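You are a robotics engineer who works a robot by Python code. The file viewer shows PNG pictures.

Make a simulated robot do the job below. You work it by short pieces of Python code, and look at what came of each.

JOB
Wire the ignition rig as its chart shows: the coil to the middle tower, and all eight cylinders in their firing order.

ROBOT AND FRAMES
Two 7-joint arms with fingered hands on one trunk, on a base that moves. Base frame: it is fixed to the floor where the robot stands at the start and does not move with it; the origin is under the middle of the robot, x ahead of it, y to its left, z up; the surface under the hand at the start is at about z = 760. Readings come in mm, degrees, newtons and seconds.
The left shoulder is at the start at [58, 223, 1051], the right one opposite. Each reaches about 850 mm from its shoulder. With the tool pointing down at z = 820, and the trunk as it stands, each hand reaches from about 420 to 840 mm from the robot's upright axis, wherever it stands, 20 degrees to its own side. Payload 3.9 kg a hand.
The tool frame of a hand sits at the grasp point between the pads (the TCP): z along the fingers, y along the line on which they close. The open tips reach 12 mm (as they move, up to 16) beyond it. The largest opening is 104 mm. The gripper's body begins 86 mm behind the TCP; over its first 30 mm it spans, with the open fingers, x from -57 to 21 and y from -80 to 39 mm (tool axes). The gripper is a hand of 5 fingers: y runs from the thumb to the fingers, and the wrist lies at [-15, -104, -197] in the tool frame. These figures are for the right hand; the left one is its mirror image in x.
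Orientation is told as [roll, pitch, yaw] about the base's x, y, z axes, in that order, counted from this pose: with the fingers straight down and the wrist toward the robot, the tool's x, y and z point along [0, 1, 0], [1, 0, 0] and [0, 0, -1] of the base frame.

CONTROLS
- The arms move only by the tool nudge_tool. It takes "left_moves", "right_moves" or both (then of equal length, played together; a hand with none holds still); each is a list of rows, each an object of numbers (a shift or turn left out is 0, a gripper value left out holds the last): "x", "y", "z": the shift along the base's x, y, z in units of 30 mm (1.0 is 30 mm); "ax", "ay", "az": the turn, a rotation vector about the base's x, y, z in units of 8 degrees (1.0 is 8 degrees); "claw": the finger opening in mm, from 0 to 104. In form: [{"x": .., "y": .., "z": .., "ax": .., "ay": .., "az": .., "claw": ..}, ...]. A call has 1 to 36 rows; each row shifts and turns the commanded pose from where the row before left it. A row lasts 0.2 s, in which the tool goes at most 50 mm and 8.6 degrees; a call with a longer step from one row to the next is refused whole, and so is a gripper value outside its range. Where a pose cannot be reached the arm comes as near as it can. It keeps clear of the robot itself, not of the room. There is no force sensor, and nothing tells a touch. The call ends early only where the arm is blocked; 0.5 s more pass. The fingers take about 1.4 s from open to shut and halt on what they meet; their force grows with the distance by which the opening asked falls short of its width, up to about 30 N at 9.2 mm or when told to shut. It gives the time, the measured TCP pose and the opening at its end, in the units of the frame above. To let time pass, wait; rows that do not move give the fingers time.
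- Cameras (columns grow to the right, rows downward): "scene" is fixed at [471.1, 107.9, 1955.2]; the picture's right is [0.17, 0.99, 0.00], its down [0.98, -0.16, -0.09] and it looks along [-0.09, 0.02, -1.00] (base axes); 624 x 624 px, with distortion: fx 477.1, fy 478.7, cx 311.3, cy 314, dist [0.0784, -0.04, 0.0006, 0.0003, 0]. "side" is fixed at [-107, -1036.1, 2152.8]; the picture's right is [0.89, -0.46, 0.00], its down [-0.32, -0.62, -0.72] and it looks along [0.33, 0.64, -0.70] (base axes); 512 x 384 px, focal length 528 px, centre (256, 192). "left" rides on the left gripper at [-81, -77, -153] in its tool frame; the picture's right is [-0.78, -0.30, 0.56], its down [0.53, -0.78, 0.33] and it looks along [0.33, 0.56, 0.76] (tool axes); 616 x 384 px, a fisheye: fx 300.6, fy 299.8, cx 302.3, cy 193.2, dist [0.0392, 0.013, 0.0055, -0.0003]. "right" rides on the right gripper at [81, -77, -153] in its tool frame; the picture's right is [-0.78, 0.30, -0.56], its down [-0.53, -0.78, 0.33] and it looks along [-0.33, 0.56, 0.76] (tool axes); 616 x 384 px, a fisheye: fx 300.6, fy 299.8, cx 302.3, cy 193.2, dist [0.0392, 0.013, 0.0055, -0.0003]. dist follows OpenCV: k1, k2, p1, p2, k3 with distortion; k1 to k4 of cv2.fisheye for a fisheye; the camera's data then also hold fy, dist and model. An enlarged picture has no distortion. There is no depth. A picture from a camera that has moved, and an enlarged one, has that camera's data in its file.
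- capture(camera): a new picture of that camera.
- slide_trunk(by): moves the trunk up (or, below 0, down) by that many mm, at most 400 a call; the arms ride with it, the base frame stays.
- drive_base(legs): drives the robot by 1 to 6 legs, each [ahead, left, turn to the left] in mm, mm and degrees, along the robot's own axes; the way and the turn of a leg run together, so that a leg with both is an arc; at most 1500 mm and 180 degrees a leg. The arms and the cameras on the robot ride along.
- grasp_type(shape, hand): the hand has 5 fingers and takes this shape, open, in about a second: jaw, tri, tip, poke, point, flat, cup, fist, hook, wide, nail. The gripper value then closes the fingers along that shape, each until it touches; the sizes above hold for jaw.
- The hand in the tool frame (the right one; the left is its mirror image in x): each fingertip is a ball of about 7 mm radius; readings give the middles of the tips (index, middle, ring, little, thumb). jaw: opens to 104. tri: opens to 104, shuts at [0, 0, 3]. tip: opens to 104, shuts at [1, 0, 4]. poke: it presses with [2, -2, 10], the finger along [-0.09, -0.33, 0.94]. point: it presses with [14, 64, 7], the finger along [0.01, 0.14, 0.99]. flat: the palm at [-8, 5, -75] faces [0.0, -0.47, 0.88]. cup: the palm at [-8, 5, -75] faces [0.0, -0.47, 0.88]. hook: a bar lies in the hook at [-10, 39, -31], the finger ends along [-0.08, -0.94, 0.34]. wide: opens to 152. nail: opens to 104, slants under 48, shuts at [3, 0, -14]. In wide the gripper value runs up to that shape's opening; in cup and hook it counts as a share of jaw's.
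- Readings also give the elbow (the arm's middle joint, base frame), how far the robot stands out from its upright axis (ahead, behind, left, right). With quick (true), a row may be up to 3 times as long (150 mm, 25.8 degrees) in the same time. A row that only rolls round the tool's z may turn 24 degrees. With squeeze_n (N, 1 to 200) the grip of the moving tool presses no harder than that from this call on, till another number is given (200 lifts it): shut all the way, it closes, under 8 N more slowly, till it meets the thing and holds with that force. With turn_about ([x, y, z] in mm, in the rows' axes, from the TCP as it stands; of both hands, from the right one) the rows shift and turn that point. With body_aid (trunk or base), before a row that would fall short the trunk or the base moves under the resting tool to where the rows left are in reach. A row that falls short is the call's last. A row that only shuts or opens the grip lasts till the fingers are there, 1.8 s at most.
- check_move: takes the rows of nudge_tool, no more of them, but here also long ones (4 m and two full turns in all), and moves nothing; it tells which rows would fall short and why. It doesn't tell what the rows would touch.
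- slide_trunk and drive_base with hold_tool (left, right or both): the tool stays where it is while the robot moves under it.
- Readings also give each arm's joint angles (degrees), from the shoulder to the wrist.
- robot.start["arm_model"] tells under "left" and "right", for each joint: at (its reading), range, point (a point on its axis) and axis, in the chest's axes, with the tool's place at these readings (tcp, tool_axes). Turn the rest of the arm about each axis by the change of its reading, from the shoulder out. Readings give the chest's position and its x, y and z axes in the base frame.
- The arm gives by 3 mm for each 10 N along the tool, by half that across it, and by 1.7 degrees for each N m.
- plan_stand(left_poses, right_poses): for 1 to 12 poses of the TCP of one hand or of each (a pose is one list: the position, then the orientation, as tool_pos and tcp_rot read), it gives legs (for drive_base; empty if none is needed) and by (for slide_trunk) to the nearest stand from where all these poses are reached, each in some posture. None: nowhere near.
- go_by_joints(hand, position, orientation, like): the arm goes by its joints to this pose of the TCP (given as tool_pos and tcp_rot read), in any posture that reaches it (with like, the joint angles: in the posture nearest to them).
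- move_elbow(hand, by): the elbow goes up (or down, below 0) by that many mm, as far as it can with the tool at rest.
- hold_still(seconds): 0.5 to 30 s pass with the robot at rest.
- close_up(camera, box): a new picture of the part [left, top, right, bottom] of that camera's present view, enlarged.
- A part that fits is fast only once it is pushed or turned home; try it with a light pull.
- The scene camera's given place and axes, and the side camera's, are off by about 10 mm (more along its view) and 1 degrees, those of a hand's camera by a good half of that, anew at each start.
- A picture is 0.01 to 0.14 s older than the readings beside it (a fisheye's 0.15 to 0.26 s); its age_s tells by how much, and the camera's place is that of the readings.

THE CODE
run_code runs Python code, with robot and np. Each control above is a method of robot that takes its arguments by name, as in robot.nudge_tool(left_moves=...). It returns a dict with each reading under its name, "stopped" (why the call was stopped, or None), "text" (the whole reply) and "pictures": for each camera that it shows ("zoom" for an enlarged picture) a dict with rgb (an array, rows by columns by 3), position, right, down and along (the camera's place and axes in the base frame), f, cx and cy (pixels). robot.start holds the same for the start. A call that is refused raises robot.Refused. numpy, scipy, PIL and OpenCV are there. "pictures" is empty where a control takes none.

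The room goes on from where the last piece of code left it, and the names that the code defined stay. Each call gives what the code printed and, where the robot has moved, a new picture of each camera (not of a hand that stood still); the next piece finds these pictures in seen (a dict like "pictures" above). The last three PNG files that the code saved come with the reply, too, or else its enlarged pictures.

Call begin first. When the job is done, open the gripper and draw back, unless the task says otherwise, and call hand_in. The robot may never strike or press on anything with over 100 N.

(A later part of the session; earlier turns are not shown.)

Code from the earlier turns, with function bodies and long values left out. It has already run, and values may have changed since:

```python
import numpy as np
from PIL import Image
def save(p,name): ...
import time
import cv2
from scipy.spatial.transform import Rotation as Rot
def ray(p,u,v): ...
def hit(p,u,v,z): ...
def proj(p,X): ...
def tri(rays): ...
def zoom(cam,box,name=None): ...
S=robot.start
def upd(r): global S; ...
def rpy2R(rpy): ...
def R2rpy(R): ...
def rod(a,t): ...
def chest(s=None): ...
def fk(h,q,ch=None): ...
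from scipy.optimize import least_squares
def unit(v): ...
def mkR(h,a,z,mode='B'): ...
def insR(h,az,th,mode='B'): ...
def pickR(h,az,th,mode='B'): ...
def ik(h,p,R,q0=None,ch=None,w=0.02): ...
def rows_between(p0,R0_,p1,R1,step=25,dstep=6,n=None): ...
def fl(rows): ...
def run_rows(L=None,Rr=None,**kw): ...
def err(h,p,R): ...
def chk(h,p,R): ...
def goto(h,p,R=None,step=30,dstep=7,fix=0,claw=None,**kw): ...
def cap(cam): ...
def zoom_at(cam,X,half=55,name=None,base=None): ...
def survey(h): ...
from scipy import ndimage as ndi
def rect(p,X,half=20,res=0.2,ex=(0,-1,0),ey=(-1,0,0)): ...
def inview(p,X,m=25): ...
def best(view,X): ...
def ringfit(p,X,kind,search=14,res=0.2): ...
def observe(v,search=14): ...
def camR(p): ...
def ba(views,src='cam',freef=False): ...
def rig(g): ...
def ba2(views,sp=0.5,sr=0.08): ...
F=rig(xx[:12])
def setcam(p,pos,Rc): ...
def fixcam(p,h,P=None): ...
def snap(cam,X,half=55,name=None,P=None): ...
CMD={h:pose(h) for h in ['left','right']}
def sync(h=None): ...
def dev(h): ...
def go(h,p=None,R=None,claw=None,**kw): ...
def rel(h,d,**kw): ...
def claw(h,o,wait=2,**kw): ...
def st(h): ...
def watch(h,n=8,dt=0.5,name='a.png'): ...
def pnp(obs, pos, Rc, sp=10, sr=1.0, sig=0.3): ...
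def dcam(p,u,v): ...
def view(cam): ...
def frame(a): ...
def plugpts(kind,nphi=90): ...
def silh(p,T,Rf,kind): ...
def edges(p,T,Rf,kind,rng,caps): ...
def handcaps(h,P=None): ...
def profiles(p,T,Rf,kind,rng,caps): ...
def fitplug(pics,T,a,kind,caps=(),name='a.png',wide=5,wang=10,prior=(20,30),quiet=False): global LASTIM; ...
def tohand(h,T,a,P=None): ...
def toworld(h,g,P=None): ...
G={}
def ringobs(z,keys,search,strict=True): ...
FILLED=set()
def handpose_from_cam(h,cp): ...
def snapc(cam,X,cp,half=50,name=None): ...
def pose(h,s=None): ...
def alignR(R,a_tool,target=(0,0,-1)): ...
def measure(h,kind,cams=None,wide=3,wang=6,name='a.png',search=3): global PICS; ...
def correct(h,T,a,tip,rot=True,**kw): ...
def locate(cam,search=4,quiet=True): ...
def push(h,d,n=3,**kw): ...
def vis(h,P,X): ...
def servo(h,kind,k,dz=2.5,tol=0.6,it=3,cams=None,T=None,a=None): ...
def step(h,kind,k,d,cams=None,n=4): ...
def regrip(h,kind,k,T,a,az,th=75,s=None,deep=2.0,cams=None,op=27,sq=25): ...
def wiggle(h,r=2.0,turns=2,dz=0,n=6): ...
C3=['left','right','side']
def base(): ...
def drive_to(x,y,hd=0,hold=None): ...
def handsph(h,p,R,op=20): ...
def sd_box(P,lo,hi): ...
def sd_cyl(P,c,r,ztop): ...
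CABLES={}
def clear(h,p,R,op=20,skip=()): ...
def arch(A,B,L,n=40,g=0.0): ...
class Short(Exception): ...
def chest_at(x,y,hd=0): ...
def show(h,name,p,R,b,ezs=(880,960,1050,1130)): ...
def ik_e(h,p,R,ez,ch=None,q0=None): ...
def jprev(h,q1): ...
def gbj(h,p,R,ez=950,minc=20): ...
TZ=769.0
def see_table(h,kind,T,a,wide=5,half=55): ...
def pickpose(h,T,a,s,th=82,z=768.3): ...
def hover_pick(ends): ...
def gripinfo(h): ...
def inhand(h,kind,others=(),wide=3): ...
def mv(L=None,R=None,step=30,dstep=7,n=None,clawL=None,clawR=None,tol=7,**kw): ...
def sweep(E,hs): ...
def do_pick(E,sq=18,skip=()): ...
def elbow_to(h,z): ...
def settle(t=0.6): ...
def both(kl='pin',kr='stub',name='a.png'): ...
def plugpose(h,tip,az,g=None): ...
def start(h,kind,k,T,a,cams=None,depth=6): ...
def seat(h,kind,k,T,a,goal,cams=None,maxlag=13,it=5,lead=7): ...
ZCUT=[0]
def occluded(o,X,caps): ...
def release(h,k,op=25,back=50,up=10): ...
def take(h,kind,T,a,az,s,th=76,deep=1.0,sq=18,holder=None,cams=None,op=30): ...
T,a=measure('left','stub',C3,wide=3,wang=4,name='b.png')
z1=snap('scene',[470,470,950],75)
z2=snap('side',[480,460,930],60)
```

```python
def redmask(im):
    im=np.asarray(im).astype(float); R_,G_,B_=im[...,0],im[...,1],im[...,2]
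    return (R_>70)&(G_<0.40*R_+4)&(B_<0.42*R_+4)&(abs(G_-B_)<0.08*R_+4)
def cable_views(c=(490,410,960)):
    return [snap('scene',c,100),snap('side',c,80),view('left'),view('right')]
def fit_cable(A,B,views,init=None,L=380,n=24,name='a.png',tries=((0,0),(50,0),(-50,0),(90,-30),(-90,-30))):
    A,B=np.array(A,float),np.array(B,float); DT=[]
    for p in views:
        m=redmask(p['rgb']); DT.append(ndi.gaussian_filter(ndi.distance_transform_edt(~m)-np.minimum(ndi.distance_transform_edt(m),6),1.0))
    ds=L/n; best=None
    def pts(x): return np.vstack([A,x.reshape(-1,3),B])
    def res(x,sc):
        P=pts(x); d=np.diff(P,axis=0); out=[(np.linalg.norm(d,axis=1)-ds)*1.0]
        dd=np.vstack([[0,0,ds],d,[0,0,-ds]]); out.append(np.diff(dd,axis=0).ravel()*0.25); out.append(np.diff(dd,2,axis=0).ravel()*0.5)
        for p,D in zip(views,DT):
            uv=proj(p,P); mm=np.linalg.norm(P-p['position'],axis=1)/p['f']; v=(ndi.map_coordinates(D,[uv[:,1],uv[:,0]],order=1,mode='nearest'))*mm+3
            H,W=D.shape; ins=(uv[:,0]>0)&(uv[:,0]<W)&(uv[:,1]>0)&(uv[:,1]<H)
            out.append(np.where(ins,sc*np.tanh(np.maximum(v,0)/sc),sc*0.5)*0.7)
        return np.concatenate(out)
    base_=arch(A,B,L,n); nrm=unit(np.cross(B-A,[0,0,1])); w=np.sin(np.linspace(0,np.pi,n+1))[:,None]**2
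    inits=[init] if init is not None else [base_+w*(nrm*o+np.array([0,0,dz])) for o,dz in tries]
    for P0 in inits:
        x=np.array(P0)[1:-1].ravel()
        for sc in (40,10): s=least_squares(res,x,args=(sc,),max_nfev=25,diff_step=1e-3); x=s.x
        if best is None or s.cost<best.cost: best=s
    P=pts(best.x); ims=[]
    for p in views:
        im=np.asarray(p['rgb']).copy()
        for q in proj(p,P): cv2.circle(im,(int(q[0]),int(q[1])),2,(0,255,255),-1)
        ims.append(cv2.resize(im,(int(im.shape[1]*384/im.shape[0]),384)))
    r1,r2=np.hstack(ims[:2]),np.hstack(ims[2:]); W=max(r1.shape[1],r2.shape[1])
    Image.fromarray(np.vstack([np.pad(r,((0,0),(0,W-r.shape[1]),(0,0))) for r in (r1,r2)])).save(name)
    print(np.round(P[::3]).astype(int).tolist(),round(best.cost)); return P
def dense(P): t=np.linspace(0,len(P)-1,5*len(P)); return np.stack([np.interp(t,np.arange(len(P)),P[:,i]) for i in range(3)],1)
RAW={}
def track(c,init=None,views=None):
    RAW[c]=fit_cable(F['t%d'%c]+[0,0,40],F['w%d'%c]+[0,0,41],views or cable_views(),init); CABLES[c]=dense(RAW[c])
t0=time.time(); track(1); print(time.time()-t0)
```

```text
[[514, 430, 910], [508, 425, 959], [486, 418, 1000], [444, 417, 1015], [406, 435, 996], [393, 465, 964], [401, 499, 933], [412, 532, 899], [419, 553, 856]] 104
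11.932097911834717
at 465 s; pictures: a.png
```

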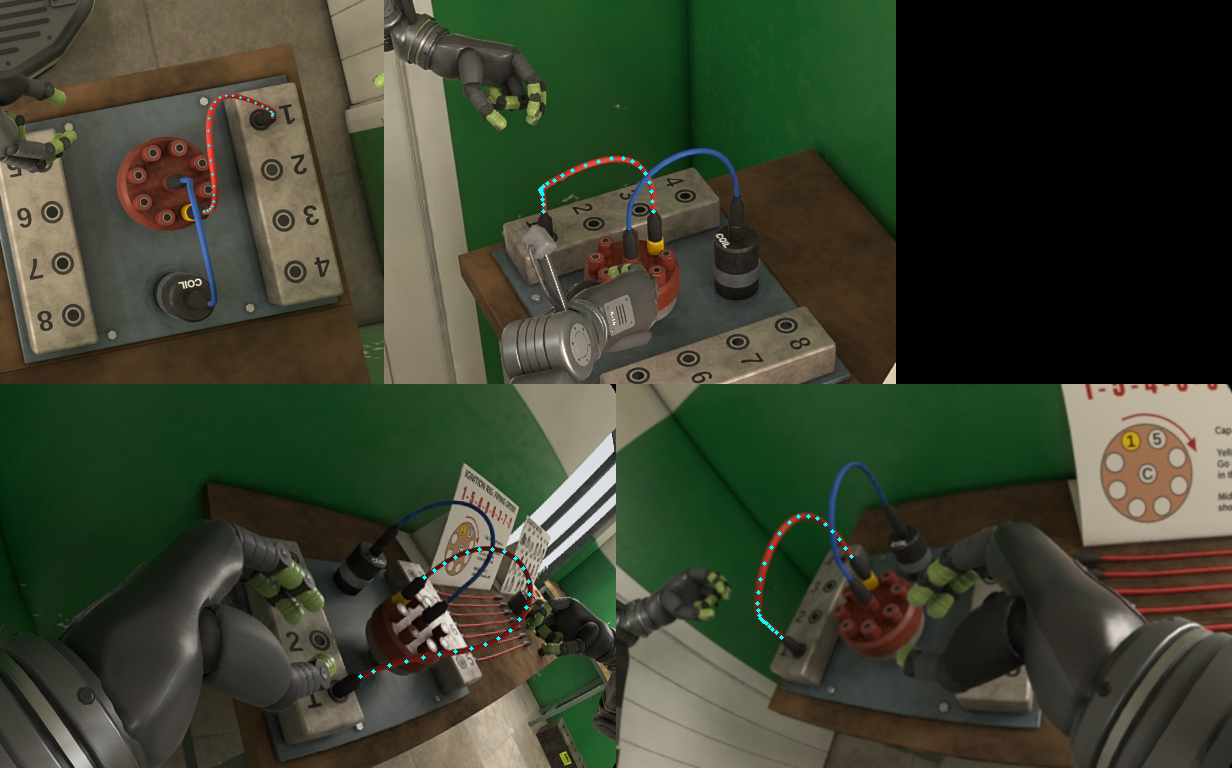

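```python
def scan(h,k,filled,azs,th=80):
    global FILLED; old=FILLED; FILLED=set(old)|set(filled); out=[]
    for az in azs:
        R=insR(h,az+180,th); p=F[k]+[0,0,18]-R@np.array([0,-1,3.6]); cs=[clear(h,p+[0,0,dz],R,op=16,skip=(k,)) for dz in (0,20)]
        hard=min([c for cc in cs for c in cc if not c[0].startswith('cab')],key=lambda c:c[1]); soft=min([c for cc in cs for c in cc if c[0].startswith('cab')] or [('',99)],key=lambda c:c[1])
        out.append('%d:%s %.0f/%s %.0f'%(az,hard[0],hard[1],soft[0],soft[1]))
    FILLED=old; print(h,k,filled,' | '.join(out))
scan('left','t7',[],range(60,200,12))
scan('left','t7',['t2'],range(84,210,12))
scan('left','t2',[],range(56,120,8))
scan('left','t2',['t7'],range(52,90,6))
scan('left','t3',['t7'],range(140,250,12))
scan('right','t3',['t7'],range(160,270,12))
scan('right','t5',[],range(-120,-50,10))
scan('right','t4',['t5'],range(-150,-60,10))
scan('right','t8',['t4'],range(-190,-90,10))
scan('left','t8',['t4'],range(-190,-90,10))
scan('right','t6',['t8','t3'],range(180,230,6))
scan('left','t6',['t8','t3'],range(180,230,6))
```

```text
left t7 [] 60:t2 3/cabb 19 | 72:t2 3/cab1 9 | 84:t2 3/cab1 -5 | 96:w1 -2/cab1 -13 | 108:w1 -4/cab1 -24 | 120:w1 -8/cab1 -15 | 132:w1 0/cab1 -15 | 144:t3 11/cab1 -11 | 156:t3 11/cab1 -11 | 168:t3 11/cab1 -6 | 180:t3 11/cab1 3 | 192:C 10/cab1 11
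left t7 ['t2'] 84:t2 -6/cab1 -5 | 96:t2 -2/cab1 -13 | 108:w1 -4/cab1 -24 | 120:w1 -8/cab1 -15 | 132:w1 0/cab1 -15 | 144:t2 8/cab1 -11 | 156:t3 11/cab1 -11 | 168:t3 11/cab1 -6 | 180:t3 11/cab1 3 | 192:C 10/cab1 11 | 204:C 6/cabb 12
left t2 [] 56:t1 -1/cab1 5 | 64:t1 0/cab1 6 | 72:t1 1/cab1 8 | 80:t1 3/cab1 9 | 88:t1 5/cab1 5 | 96:w1 0/cab1 -7 | 104:w1 -2/cab1 -16 | 112:w1 -1/cab1 -18
left t2 ['t7'] 52:t1 -2/cab1 4 | 58:t1 -1/cab1 6 | 64:t1 0/cab1 6 | 70:t1 1/cab1 7 | 76:t7 2/cab1 8 | 82:t7 1/cab1 10 | 88:t7 -1/cab1 5
left t3 ['t7'] 140:t7 -2/cab1 -7 | 152:t7 0/cab1 1 | 164:t7 2/cab1 9 | 176:t7 4/cab1 16 | 188:t7 8/cab1 22 | 200:t7 11/cabb 24 | 212:t6 11/cabb 21 | 224:t6 11/cabb 19 | 236:C 11/cabb 17 | 248:C 6/cabb 12
right t3 ['t7'] 160:t7 3/cab1 0 | 172:t6 4/cab1 8 | 184:t6 4/cab1 17 | 196:t6 3/cabb 22 | 208:t6 3/cabb 19 | 220:t6 4/cabb 17 | 232:t6 4/cabb 15 | 244:C 6/cabb 12 | 256:t8 -3/cabb 6 | 268:t8 -8/cabb 2
right t5 [] -120:C 2/cabb 8 | -110:C 8/cabb 14 | -100:C 11/cabb 17 | -90:t4 11/cabb 19 | -80:t4 11/cabb 20 | -70:t4 11/cab1 18 | -60:t1 10/cab1 15
right t4 ['t5'] -150:C 10/cabb 16 | -140:t8 11/cabb 18 | -130:t8 11/cabb 20 | -120:t8 11/cabb 21 | -110:t5 11/cabb 24 | -100:t5 8/cabb 26 | -90:t5 5/cabb 28 | -80:t5 3/cabb 31 | -70:t5 1/ 99
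right t8 ['t4'] -190:C 11/cabb 17 | -180:t6 11/cabb 19 | -170:t6 11/cabb 20 | -160:t6 11/cabb 22 | -150:t4 10/cabb 25 | -140:t4 7/cabb 27 | -130:t4 4/cabb 29 | -120:t4 2/cabb 32 | -110:t4 0/cabb 32 | -100:t4 -1/cabb 29
left t8 ['t4'] -190:t6 4/cabb 15 | -180:t6 4/cabb 16 | -170:t6 3/cabb 18 | -160:t6 3/cabb 20 | -150:t6 3/cabb 22 | -140:t6 3/cabb 25 | -130:t6 4/cabb 28 | -120:t4 4/cabb 31 | -110:t4 3/cabb 33 | -100:t4 1/cabb 31
right t6 ['t8', 't3'] 180:t3 -1/cabb 28 | 186:t3 0/cabb 30 | 192:t3 2/cabb 31 | 198:t8 1/cabb 32 | 204:t8 0/cabb 32 | 210:t8 -0/cabb 31 | 216:t8 -2/cabb 29 | 222:t8 -3/cabb 27 | 228:t8 -5/cabb 26
left t6 ['t8', 't3'] 180:t3 -4/cabb 26 | 186:t3 -2/cabb 28 | 192:t3 -1/cabb 30 | 198:t3 0/cabb 32 | 204:t3 1/cabb 33 | 210:t3 2/cabb 32 | 216:t8 1/cabb 30 | 222:t8 -0/cabb 29 | 228:t8 -2/cabb 28
at 465 s; pictures: none, as the robot has not moved
```

```python
ZCUT[0]=0
def to_table():
    mv(L=([420,max(CMD['left'][0][1],base()[1]+100),1130],insR('left',-90,65)),R=([400,base()[1]-150,1050],insR('right',90,60)),step=25)
    drive_to(-20,-70)
go('left',[420,660,1130],step=25)
to_table()
gbj('right',[450,-300,960],pickR('right',-90,82),1020)
LX=[None,391,422,453,484,515,546,577,608]   # lane x of the red leads
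E=hover_pick({'right':('stub',np.array([421.5,-332,TZ]),np.array([0,-1,0.]),45)})
```

```text
base [-22.4 -75.4   0. ]
like [  55.   44.  -43.  121.   38. -102.   46.] e 0.0 margin 13 clear (('table', 180.5), array([ 441., -280.,  953.]))
right cmd [ 450. -300.  960.] [-8.  0.  0.] dev [0.7 0.4 1.1] [ 0.3  0.1 -0.1] open 26.8 tips [9.4, 21.3, 4.8] [0.1, -21.8, 3.5] q [57, 46, -45, 122, 40, -101, 48] elb [204, -522, 1032]
right plug [ 422.6 -330.1  767.7] [0.029, -0.992, -0.12] -> on table [ 422.1 -329.2  769. ] [-0.022, -1.0, 0.0]
right cmd [ 422.  -286.5  831.9] [-8.  0.  0.] dev [ 0.3 -0.  -1.7] [ 0.3  0.1 -0.1] open 26.6 tips [8.4, 20.1, 3.8] [0.3, -21.2, 3.1] q [40, 47, -53, 122, 23, -88, 55] elb [156, -528, 977]
at 478 s; pictures: scene, right, left, side, a.png
```

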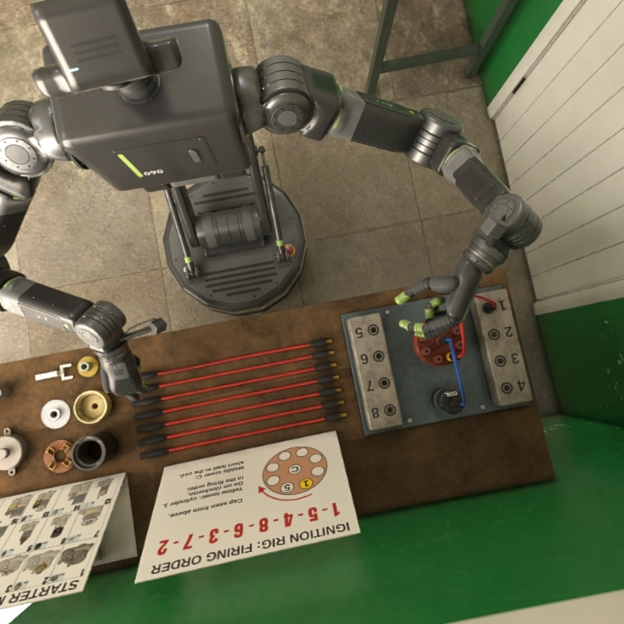

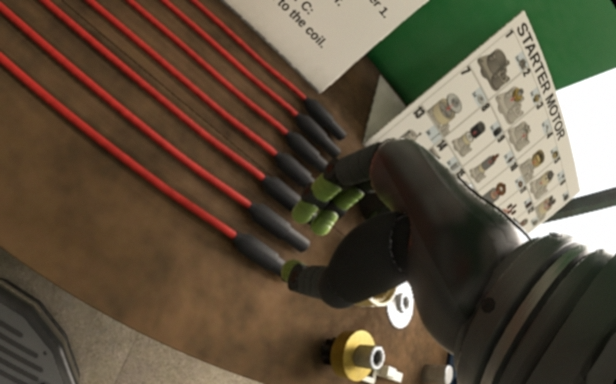

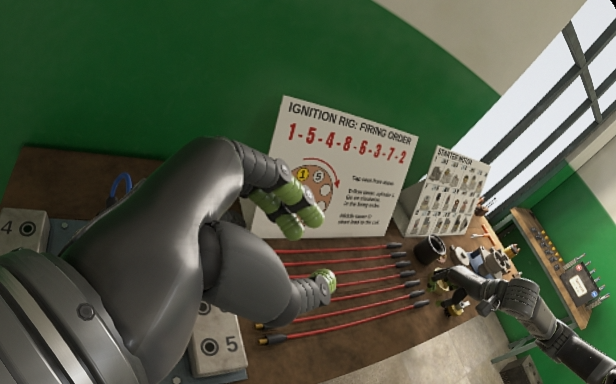

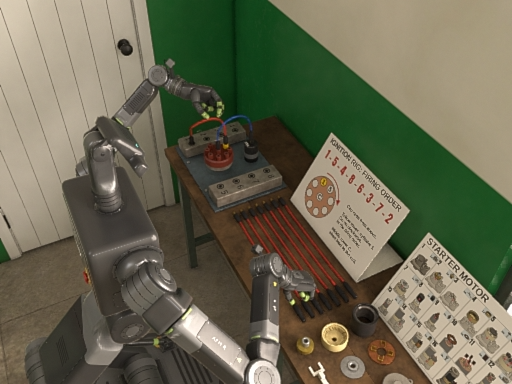

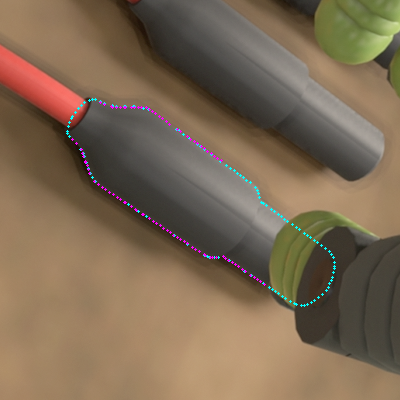

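```python
E['right']=E['right'][:3]+(46,)
sweep(E,['right'])
do_pick(E,sq=20)
```

```text
right plug [ 403.4 -330.1  767.3] [0.02, -0.996, -0.086] -> on table [ 402.5 -328.5  769. ] [-0.03, -1.0, 0.0]
right cmd [ 398.4 -282.9  779.6] [-8.   0.  -1.3] dev [-1.8  0.8  1.4] [ 0.   0.2 -0.2] open 26.1 tips [8.6, 19.5, 3.6] [0.3, -21.2, 3.1] q [34, 46, -57, 121, 15, -85, 60] elb [132, -526, 959]
right cmd [ 405.4 -281.9  770.7] [-8.   0.  -1.7] dev [-1.1 -0.5  2.8] [-0.1 -0.1 -0.3] open 26.1 tips [8.7, 19.5, 4.0] [0.3, -21.2, 3.1] q [34, 45, -57, 119, 14, -84, 60] elb [135, -519, 955]
right cmd [ 405.4 -281.9  800.7] [-8.   0.  -1.7] dev [-1.4 -1.1 -0.1] [-0.2  0.2 -0.2] open 10.6 tips [8.8, 13.2, 4.3] [0.0, -14.5, 3.4] q [36, 46, -55, 122, 17, -88, 58] elb [145, -523, 964]
  in hand right [-48.5  -0.9  12.5] [-0.986, -0.006, 0.169] s=49.3 out=0.6 side=0.4 theta=80
at 487 s; pictures: scene, right, side, b.png, a.png
```

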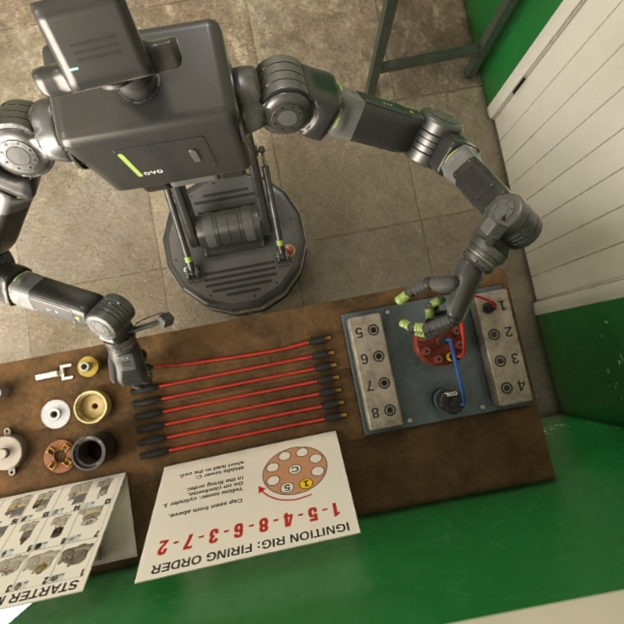

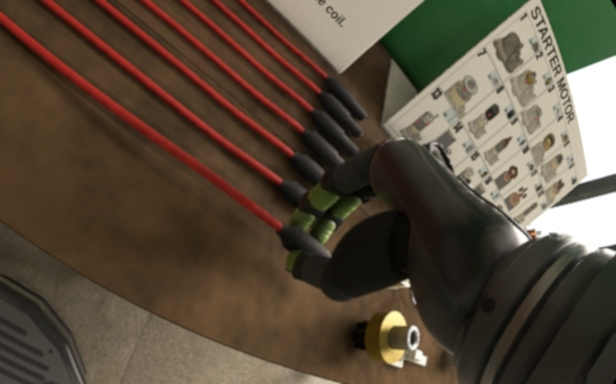

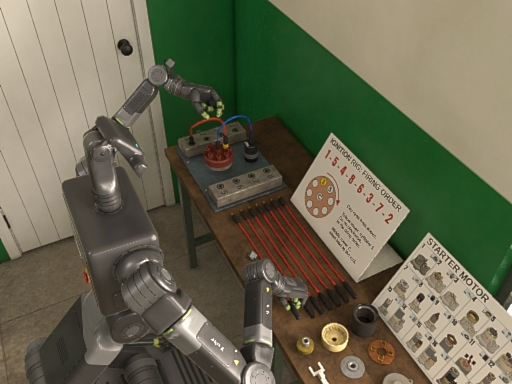

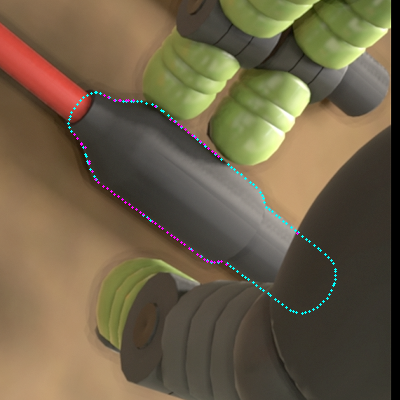

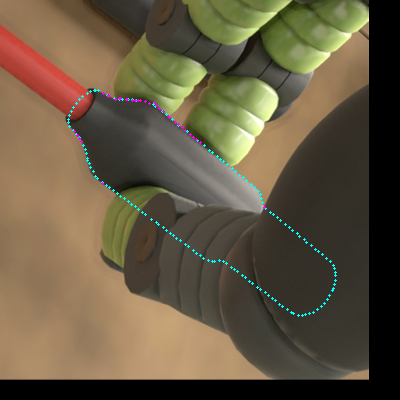

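```python
def Ry(d): return Rot.from_euler('y',d,degrees=True).as_matrix()
go('right',[405,-230,880],insR('right',90,15),step=15,dstep=5)
go('right',[405,-150,980],insR('right',90,45),step=15,dstep=5); elbow_to('right',930)
go('right',[400,-70,1080],Ry(8)@insR('right',90,70),step=12,dstep=4); st('right')
go('right',[400,-50,1150],Ry(15)@insR('right',90,80),step=10,dstep=3); settle(2.5); st('right')
inhand('right','stub'); Image.fromarray(LASTIM).save('a.png')
zoom('scene',[170,280,350,460],'b.png')
```

```text
right elbow [143.5, -484.5, 928.1] [ 31.  36. -24. 130.  49. -74.  68.]
right cmd [ 400.  -70. 1080.] [70.  8.  0.] dev [-0.9 -0.  -0.6] [-0.2 -0.1 -0.2] open 10.6 tips [9.4, 12.4, 4.3] [0.0, -14.5, 3.4] q [37, 22, -22, 130, 51, -74, 87] elb [189, -414, 912]
right cmd [ 400.  -50. 1150.] [80. 15. -0.] dev [-0.3  2.   2.5] [ 0.  -0.   0.2] open 10.6 tips [9.4, 12.4, 4.3] [0.0, -14.5, 3.4] q [45, 14, -20, 129, 52, -80, 101] elb [230, -375, 931]
  in hand right [-48.1  -1.   12.1] [-0.985, 0.001, 0.173] s=48.8 out=0.0 side=-0.0 theta=80
at 500 s; pictures: scene, right, side, a.png, b.png
```

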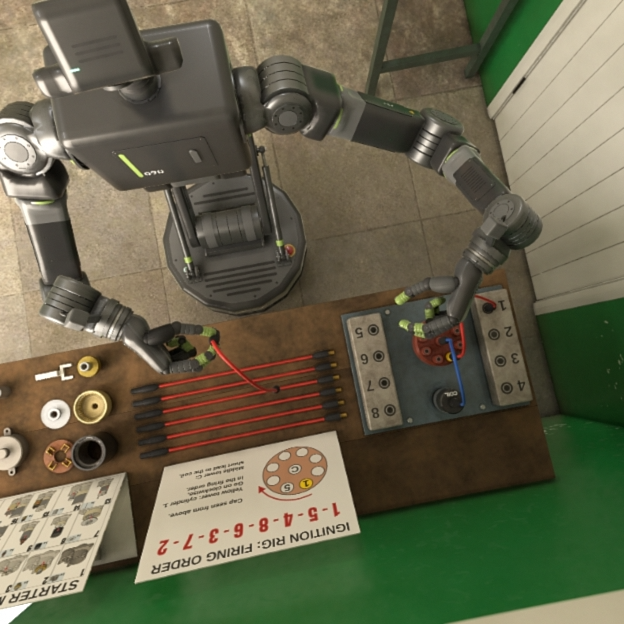

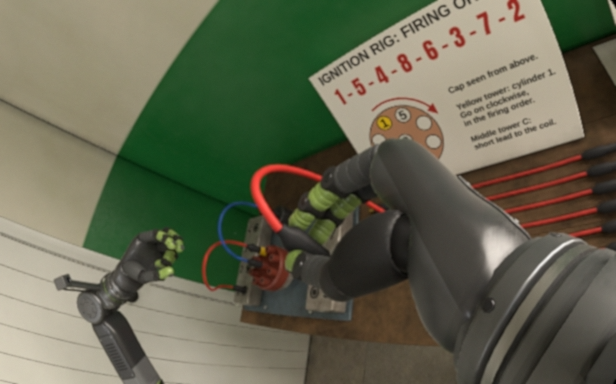

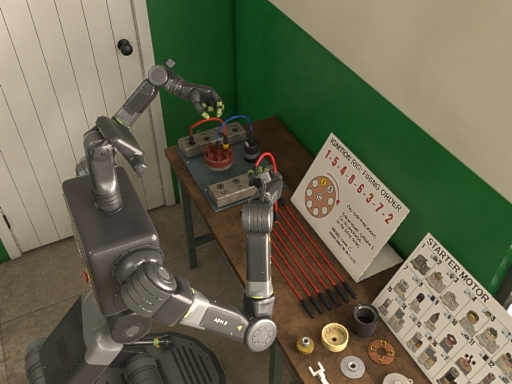

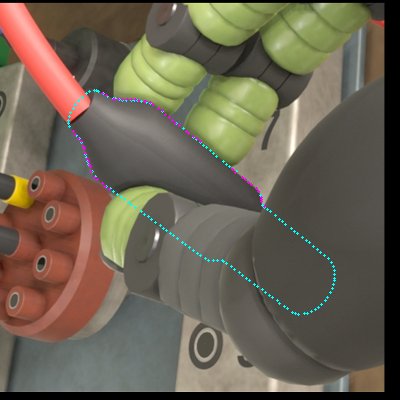

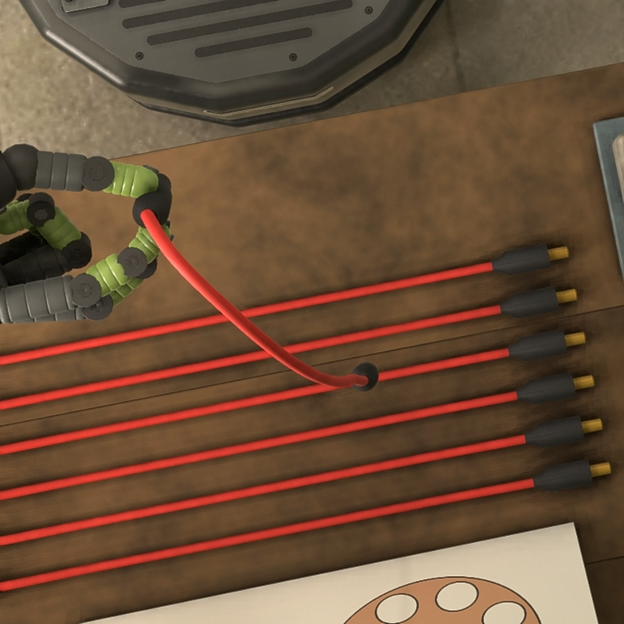

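```python
go('left',[390,70,1118],Ry(12)@insR('left',-90,80),step=20,claw=30); settle(); st('left')
T,a=inhand('right','stub',['left'],wide=4); Image.fromarray(LASTIM).save('b.png')
T,a=take('left','stub',T,a,-90,13.5,th=84,deep=0.5,holder='right',sq=20)
st('left')
```

```text
left cmd [ 390.   70. 1118.] [-80.  12.   0.] dev [ 0.3  1.7 -1.8] [ 0.1 -0.1 -0.1] open 30.0 tips [-9.3, 22.9, 4.0] [0.5, -22.3, 3.1] q [24, 53, -2, 128, 90, -54, 79] elb [92, 408, 979]
  in hand right [-48.5  -2.7   8.2] [-0.993, -0.025, 0.112] s=48.7 out=-0.8 side=-0.5 theta=84
  plug [ 382.9  -52.1 1105.9] [-0.336, -0.137, -0.932] s=18.6 out=42.3 side=-0.7 theta=80
  plug [ 387.5  -54.9 1103.6] [-0.234, -0.201, -0.951] s=14.3 out=1.7 side=2.6 theta=80
  trimmed [ 2.4 -2.4 -1.2] s=14.1 out=-1.2 side=1.0 theta=80
left opening 9.6 [-8.4, 7.7, 4.0] [-0.6, -15.9, 3.1]
left cmd [ 391.   -49.6 1117.9] [-92.3  19.6  -1.4] dev [-0.   0.2 -0.9] [ 0.  -0.1 -0.1] open 9.6 tips [-8.4, 7.7, 4.0] [-0.6, -15.9, 3.1] q [32, 34, -21, 133, 61, -54, 108] elb [154, 326, 929]
at 515 s; pictures: scene, left, side, b.png, a.png
```

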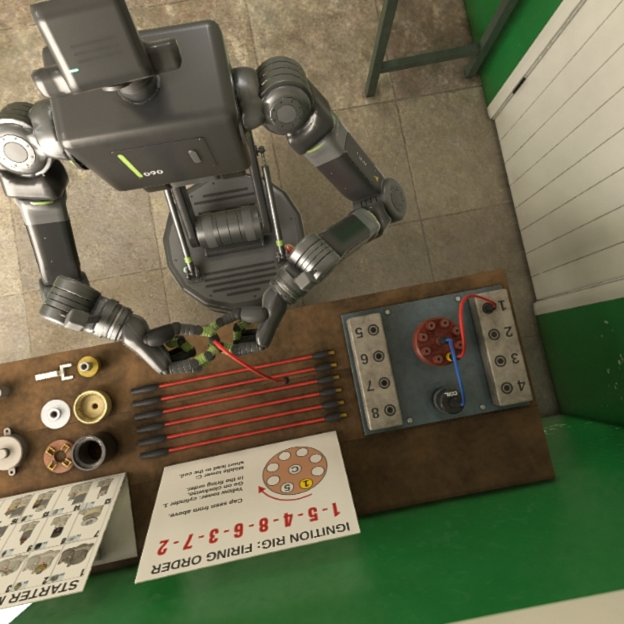

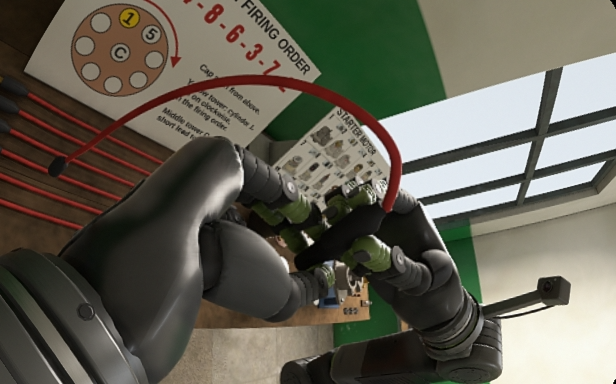

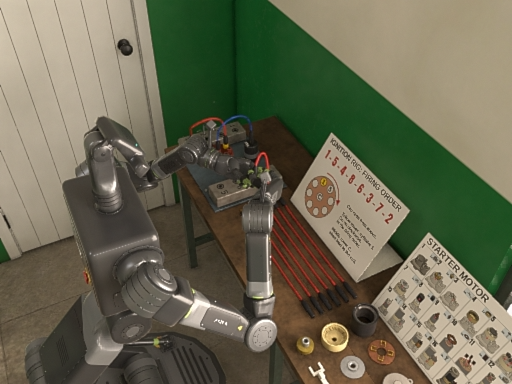

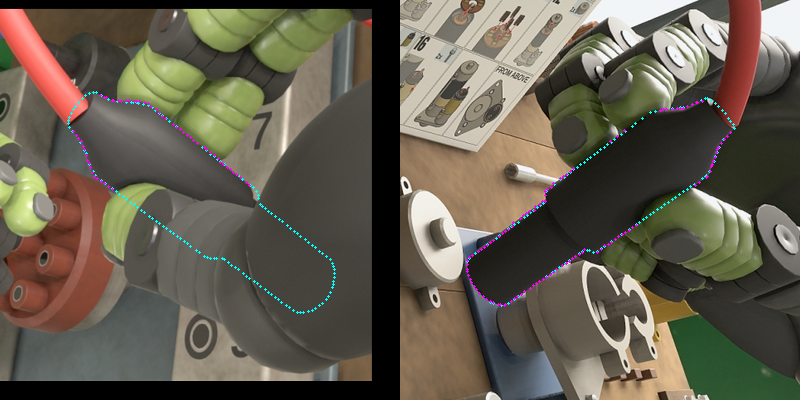

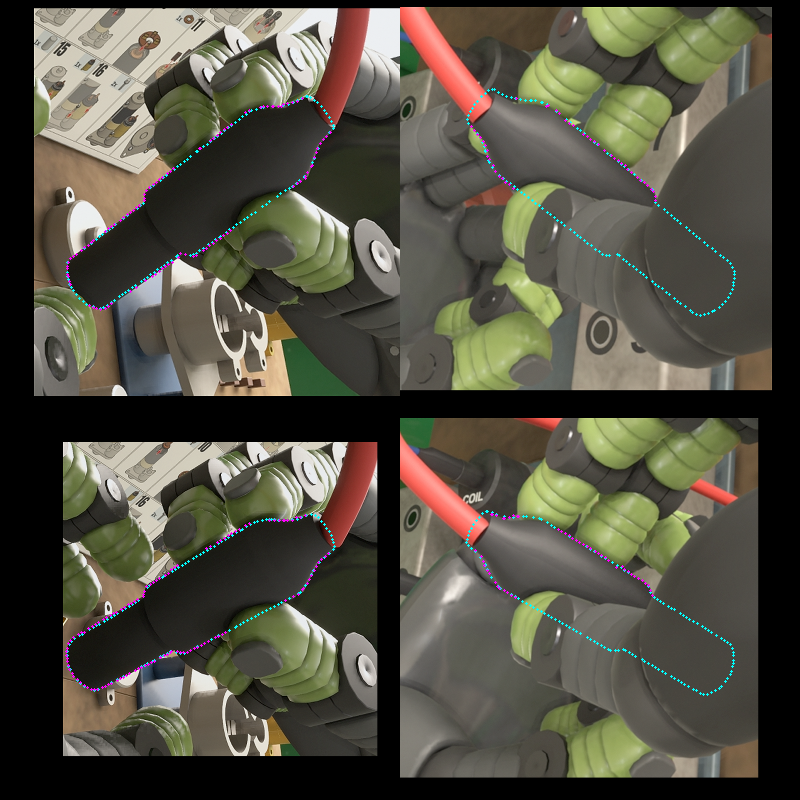

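```python
settle(); st('left'); print(S['left_fingertips'])
T,a=inhand('left','stub',['right'],wide=5); Image.fromarray(LASTIM).save('a.png')
z=snap('left',CMD['left'][0],50); z2=snap('scene',CMD['left'][0],52); Image.fromarray(np.hstack([z['rgb'],z2['rgb'][:616]])).save('b.png')
```

```text
left cmd [ 391.   -49.6 1117.9] [-92.3  19.6  -1.4] dev [-0.4  0.1 -1.1] [ 0.1 -0.1 -0.1] open 6.1 tips [-10.1, 6.8, 4.5] [-0.6, -14.5, 3.8] q [32, 34, -21, 133, 61, -54, 108] elb [154, 327, 928]
[[-10.1, 6.8, 4.5], [7.1, 9.3, 3.9], [26.7, -4.6, -64.2], [37.0, -6.1, -70.2], [-0.6, -14.5, 3.8]]
  in hand left [12.5 -1.9  7. ] [0.977, 0.04, 0.207] s=12.9 out=0.7 side=-1.5 theta=78
at 518 s; pictures: scene, left, side, a.png, b.png
```

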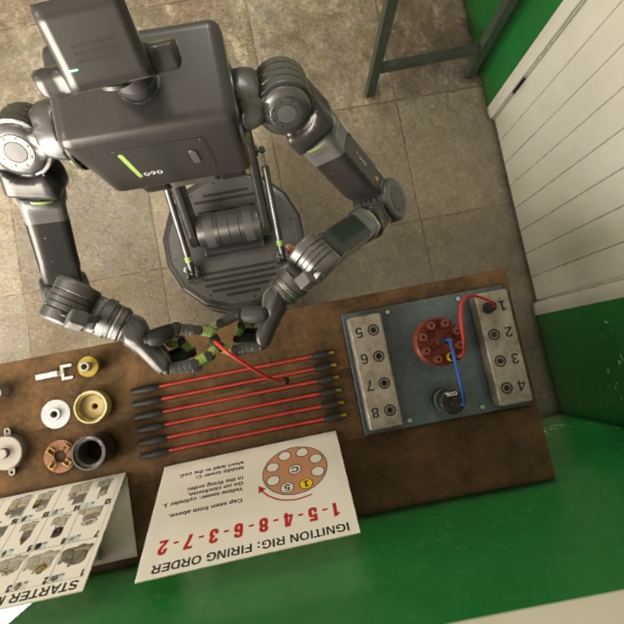

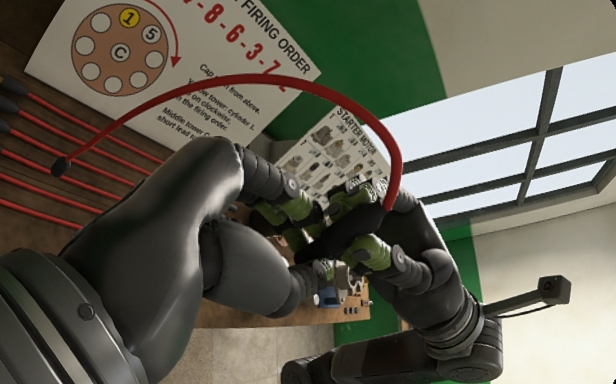

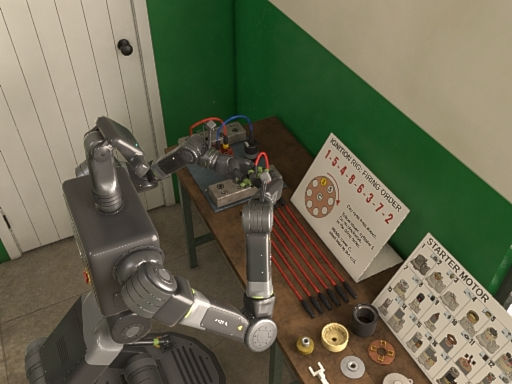

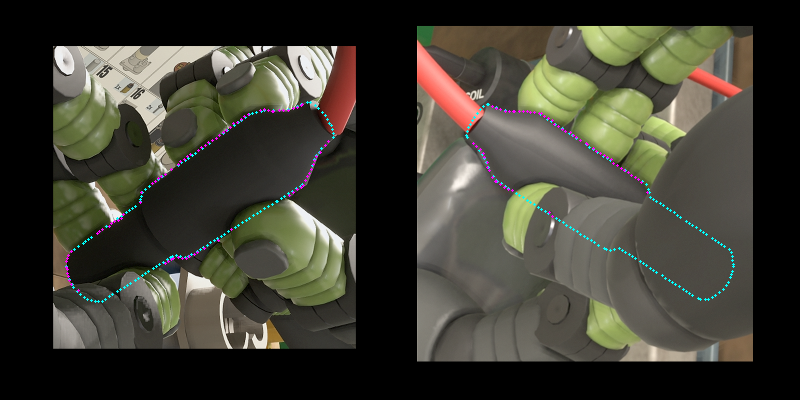

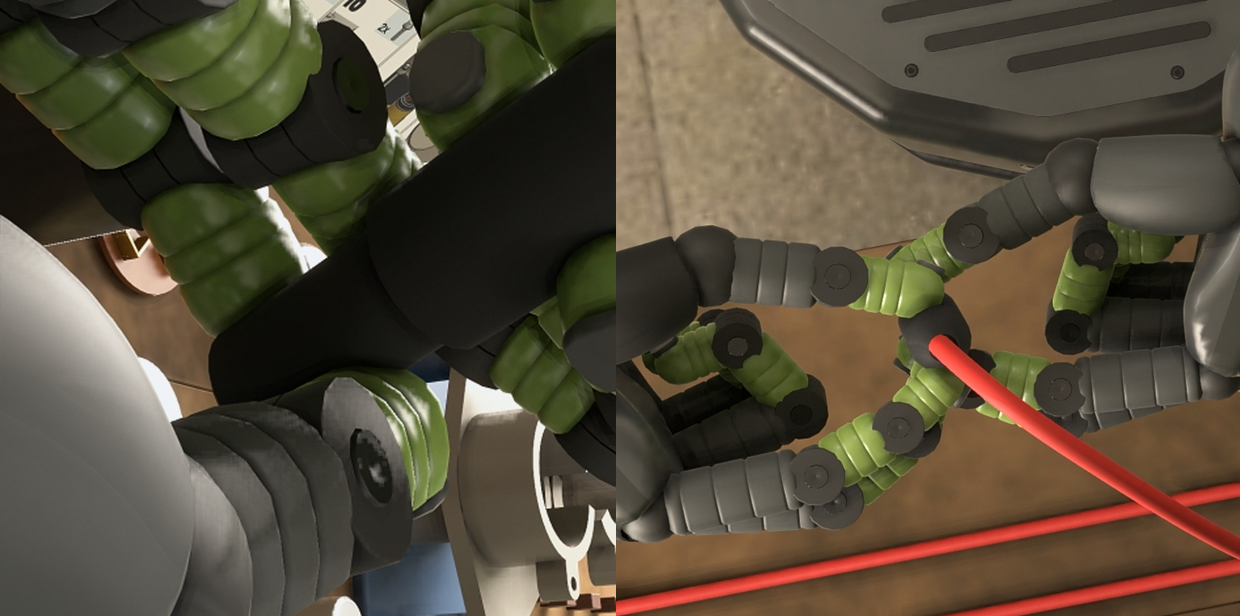

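```python
bl,bs=view('left'),view('scene'); X=tri([ray(bl,59,166),ray(bs,286,380)]); print(X); X=X[0]
release('right',None,op=30,back=70,up=0)
go('right',[X[0],X[1]-130,X[2]+20],insR('right',90,80),step=25); settle(1.0); st('right'); st('left')
inhand('left','stub'); i1=LASTIM
zr=snap('right',X,60); zl=snap('left',X,50); zs=snap('scene',X,52)
Image.fromarray(np.hstack([zr['rgb'],zl['rgb'],zs['rgb'][:616,:616]])).save('a.png')
```

```text
(array([496.4,  48.1, 840.7]), [0.86, 0.86])
right opening 28.3 [8.7, 22.3, 4.2] [0.6, -23.5, 2.8]
right cmd [496.4 -81.9 860.7] [80.  0.  0.] dev [-0.1  0.1  0.1] [ 0.2  0.3 -0.2] open 28.3 tips [8.7, 22.3, 4.2] [0.6, -23.5, 2.8] q [18, 13, -18, 89, 82, -38, 20] elb [99, -368, 851]
left cmd [ 391.   -49.6 1117.9] [-92.3  19.6  -1.4] dev [-0.7  0.3 -1. ] [ 0.  -0.1 -0.1] open 7.0 tips [-8.4, 6.5, 3.3] [0.2, -12.6, 2.7] q [32, 34, -21, 133, 61, -54, 108] elb [154, 327, 928]
  in hand left [13.3 -5.4  9. ] [0.978, -0.027, 0.206] s=14.2 out=2.5 side=-4.0 theta=78
at 528 s; pictures: scene, right, side, a.png
```

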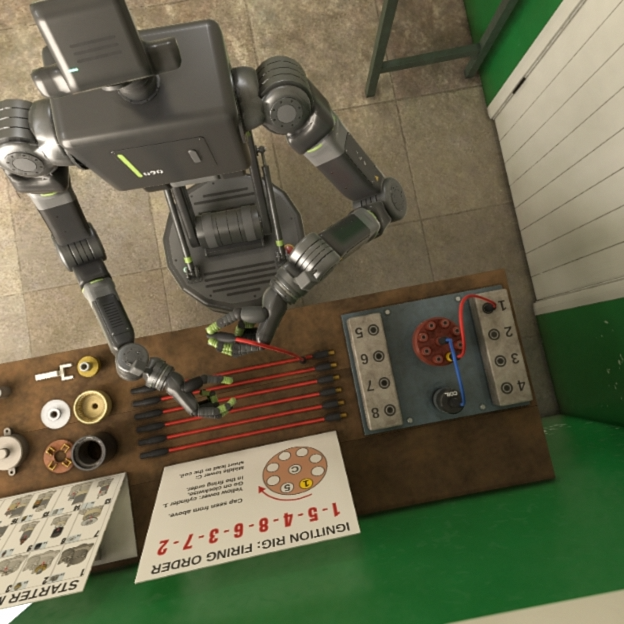

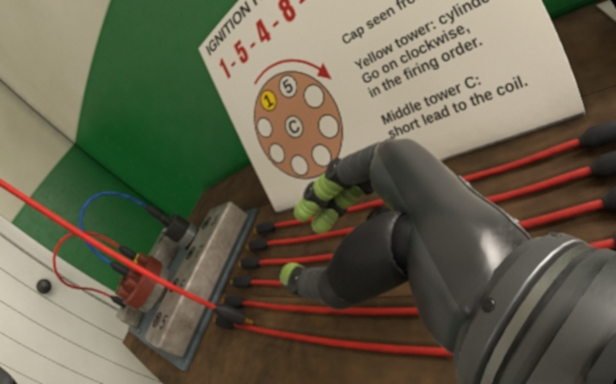

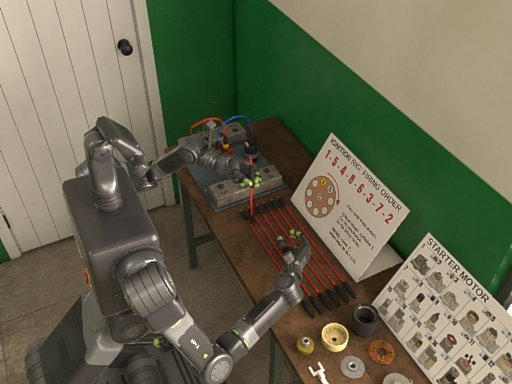

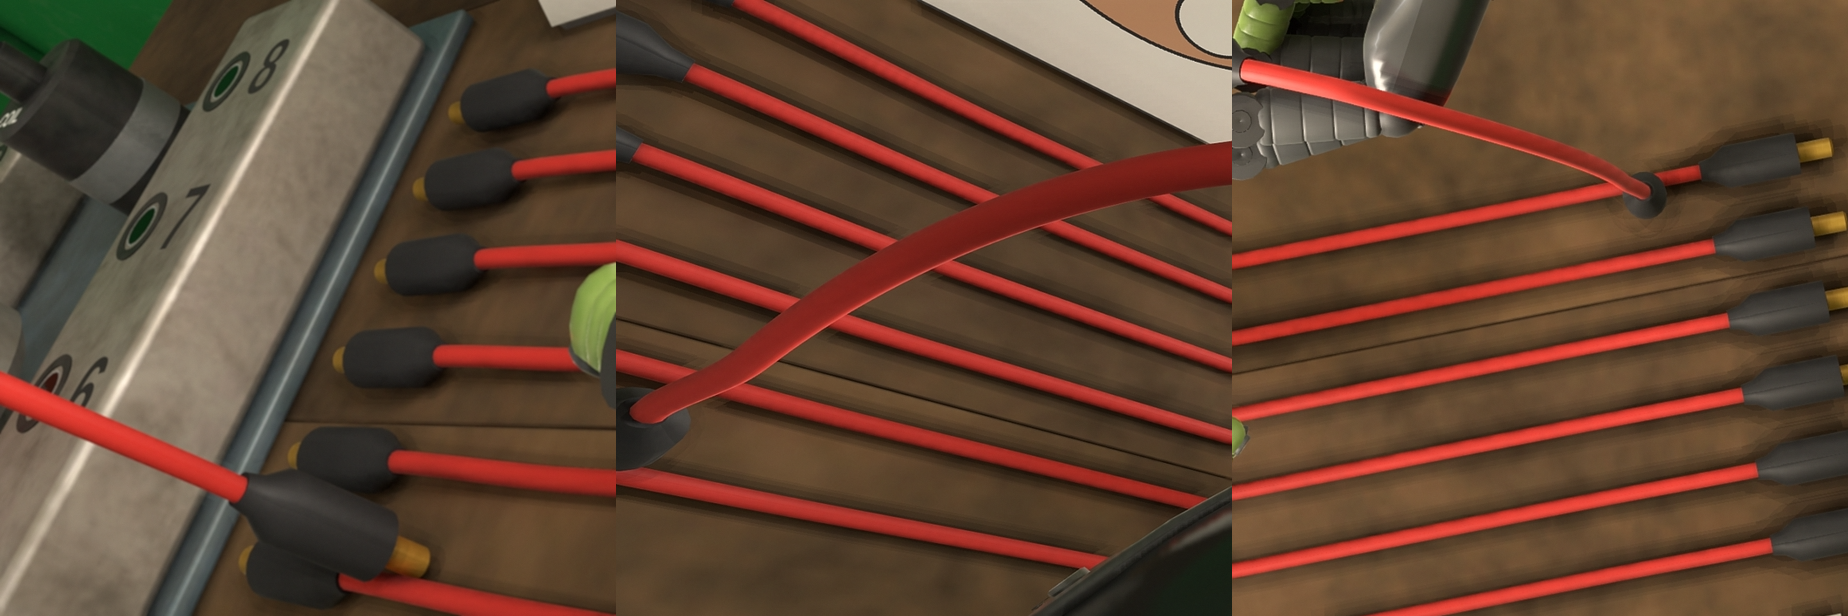

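```python
Jp=tri([ray(zr,240,490),ray(zl,25,410),ray(zs,412,195)]); print(Jp)
z=snap('left',CMD['left'][0]+[0,0,20],70); z2=snap('side',CMD['left'][0],43); Image.fromarray(np.hstack([z['rgb'],cv2.resize(z2['rgb'],(821,616))])).save('b.png')
T,a=fitplug([zr,zl,zs],Jp[0]-[0,0,56],[0,0,-1],'pin',name='a.png')
```

```text
(array([457.3,  94.7, 817.6]), [0.43, 1.15, 1.46])
tip [459.9  93.7 762.9] axis [0.053, 0.001, -0.999] n [(129, 160), (40, 109), (155, 194)] med 0.14 inl 0.71
at 530 s; pictures: b.png, a.png
```

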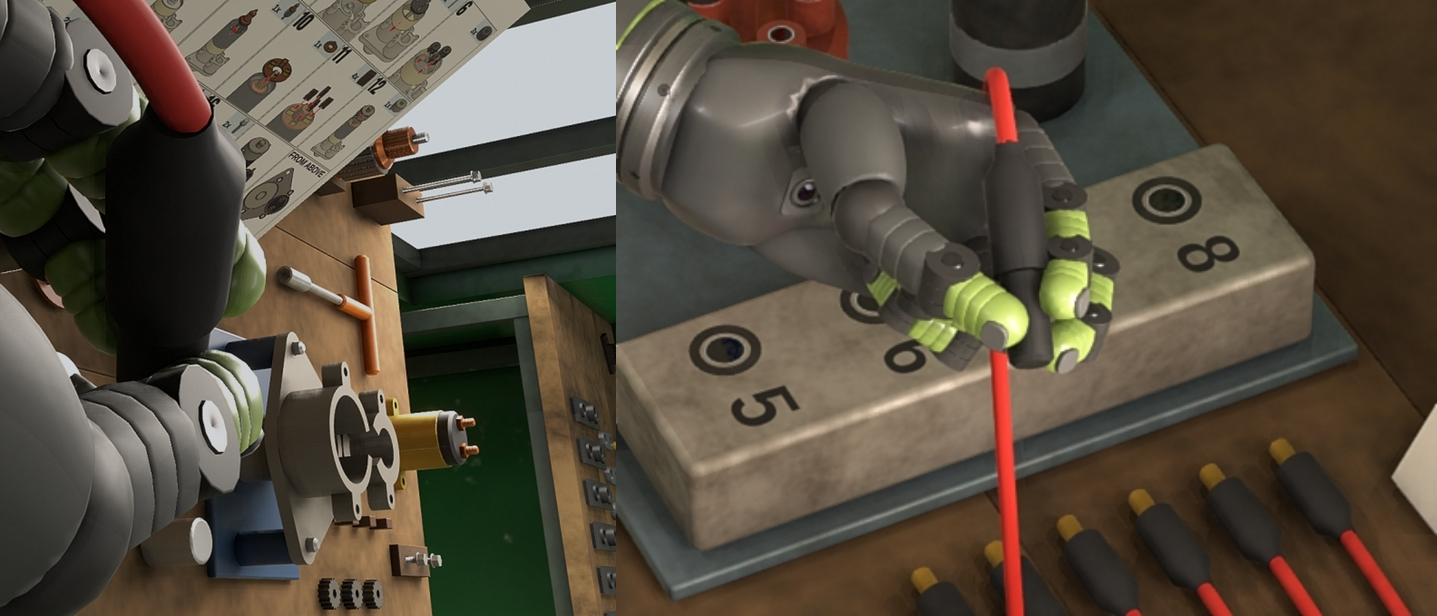

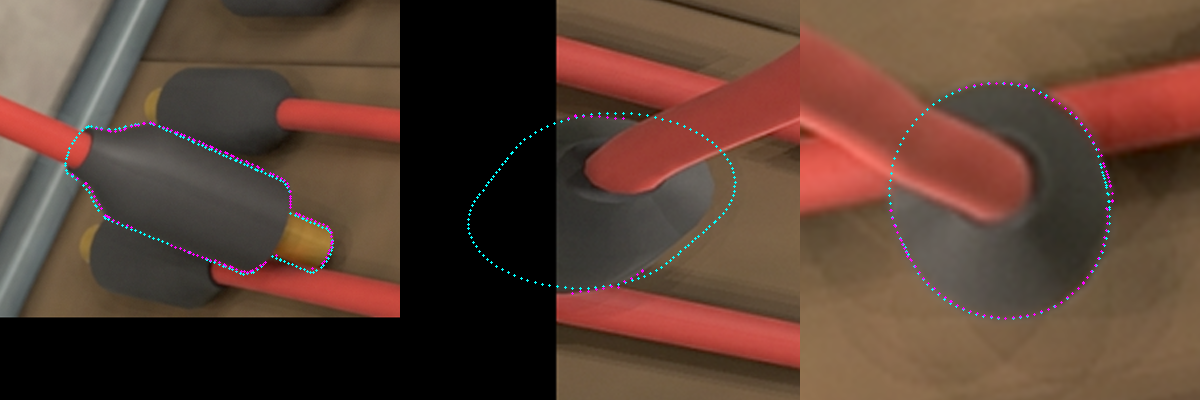

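```python
th=np.radians(45); G['left']=(np.array([0,-1,3.6])+13*np.array([np.sin(th),0,np.cos(th)]),np.array([np.sin(th),0,np.cos(th)]))
P=pose('left'); T0,a0=toworld('left',G['left']); c=T0-a0*35
T0,a0=fitplug([snap('left',c,70),snap('side',c,43),snap('scene',c,52)],T0,a0,'stub',caps=handcaps('left'),wide=6,wang=14,name='b.png'); G['left']=tohand('left',T0,a0); print(gripinfo('left'))
go('left',[400,-40,1185],Ry(16)@insR('left',-90,60),step=10,dstep=3); settle(2.5); st('left')
bs,br=view('scene'),view('right')
zoom('scene',[200,280,350,430],'a.png')
```

```text
tip [ 385.9  -58.9 1108.8] axis [-0.254, -0.75, -0.61] n [(21, 117), (100, 120), (93, 120)] med 0.19 inl 0.69
s=10.6 out=-3.0 side=-0.0 theta=43
left cmd [ 400.  -40. 1185.] [-60.  16.   0.] dev [ 0.7  0.2 -1.2] [-0.1  0.1  0. ] open 7.5 tips [-7.6, 4.5, 3.4] [0.1, -12.2, 1.7] q [70, 35, -30, 120, 78, -84, 100] elb [262, 326, 1069]
at 535 s; pictures: scene, left, side, b.png, a.png
```

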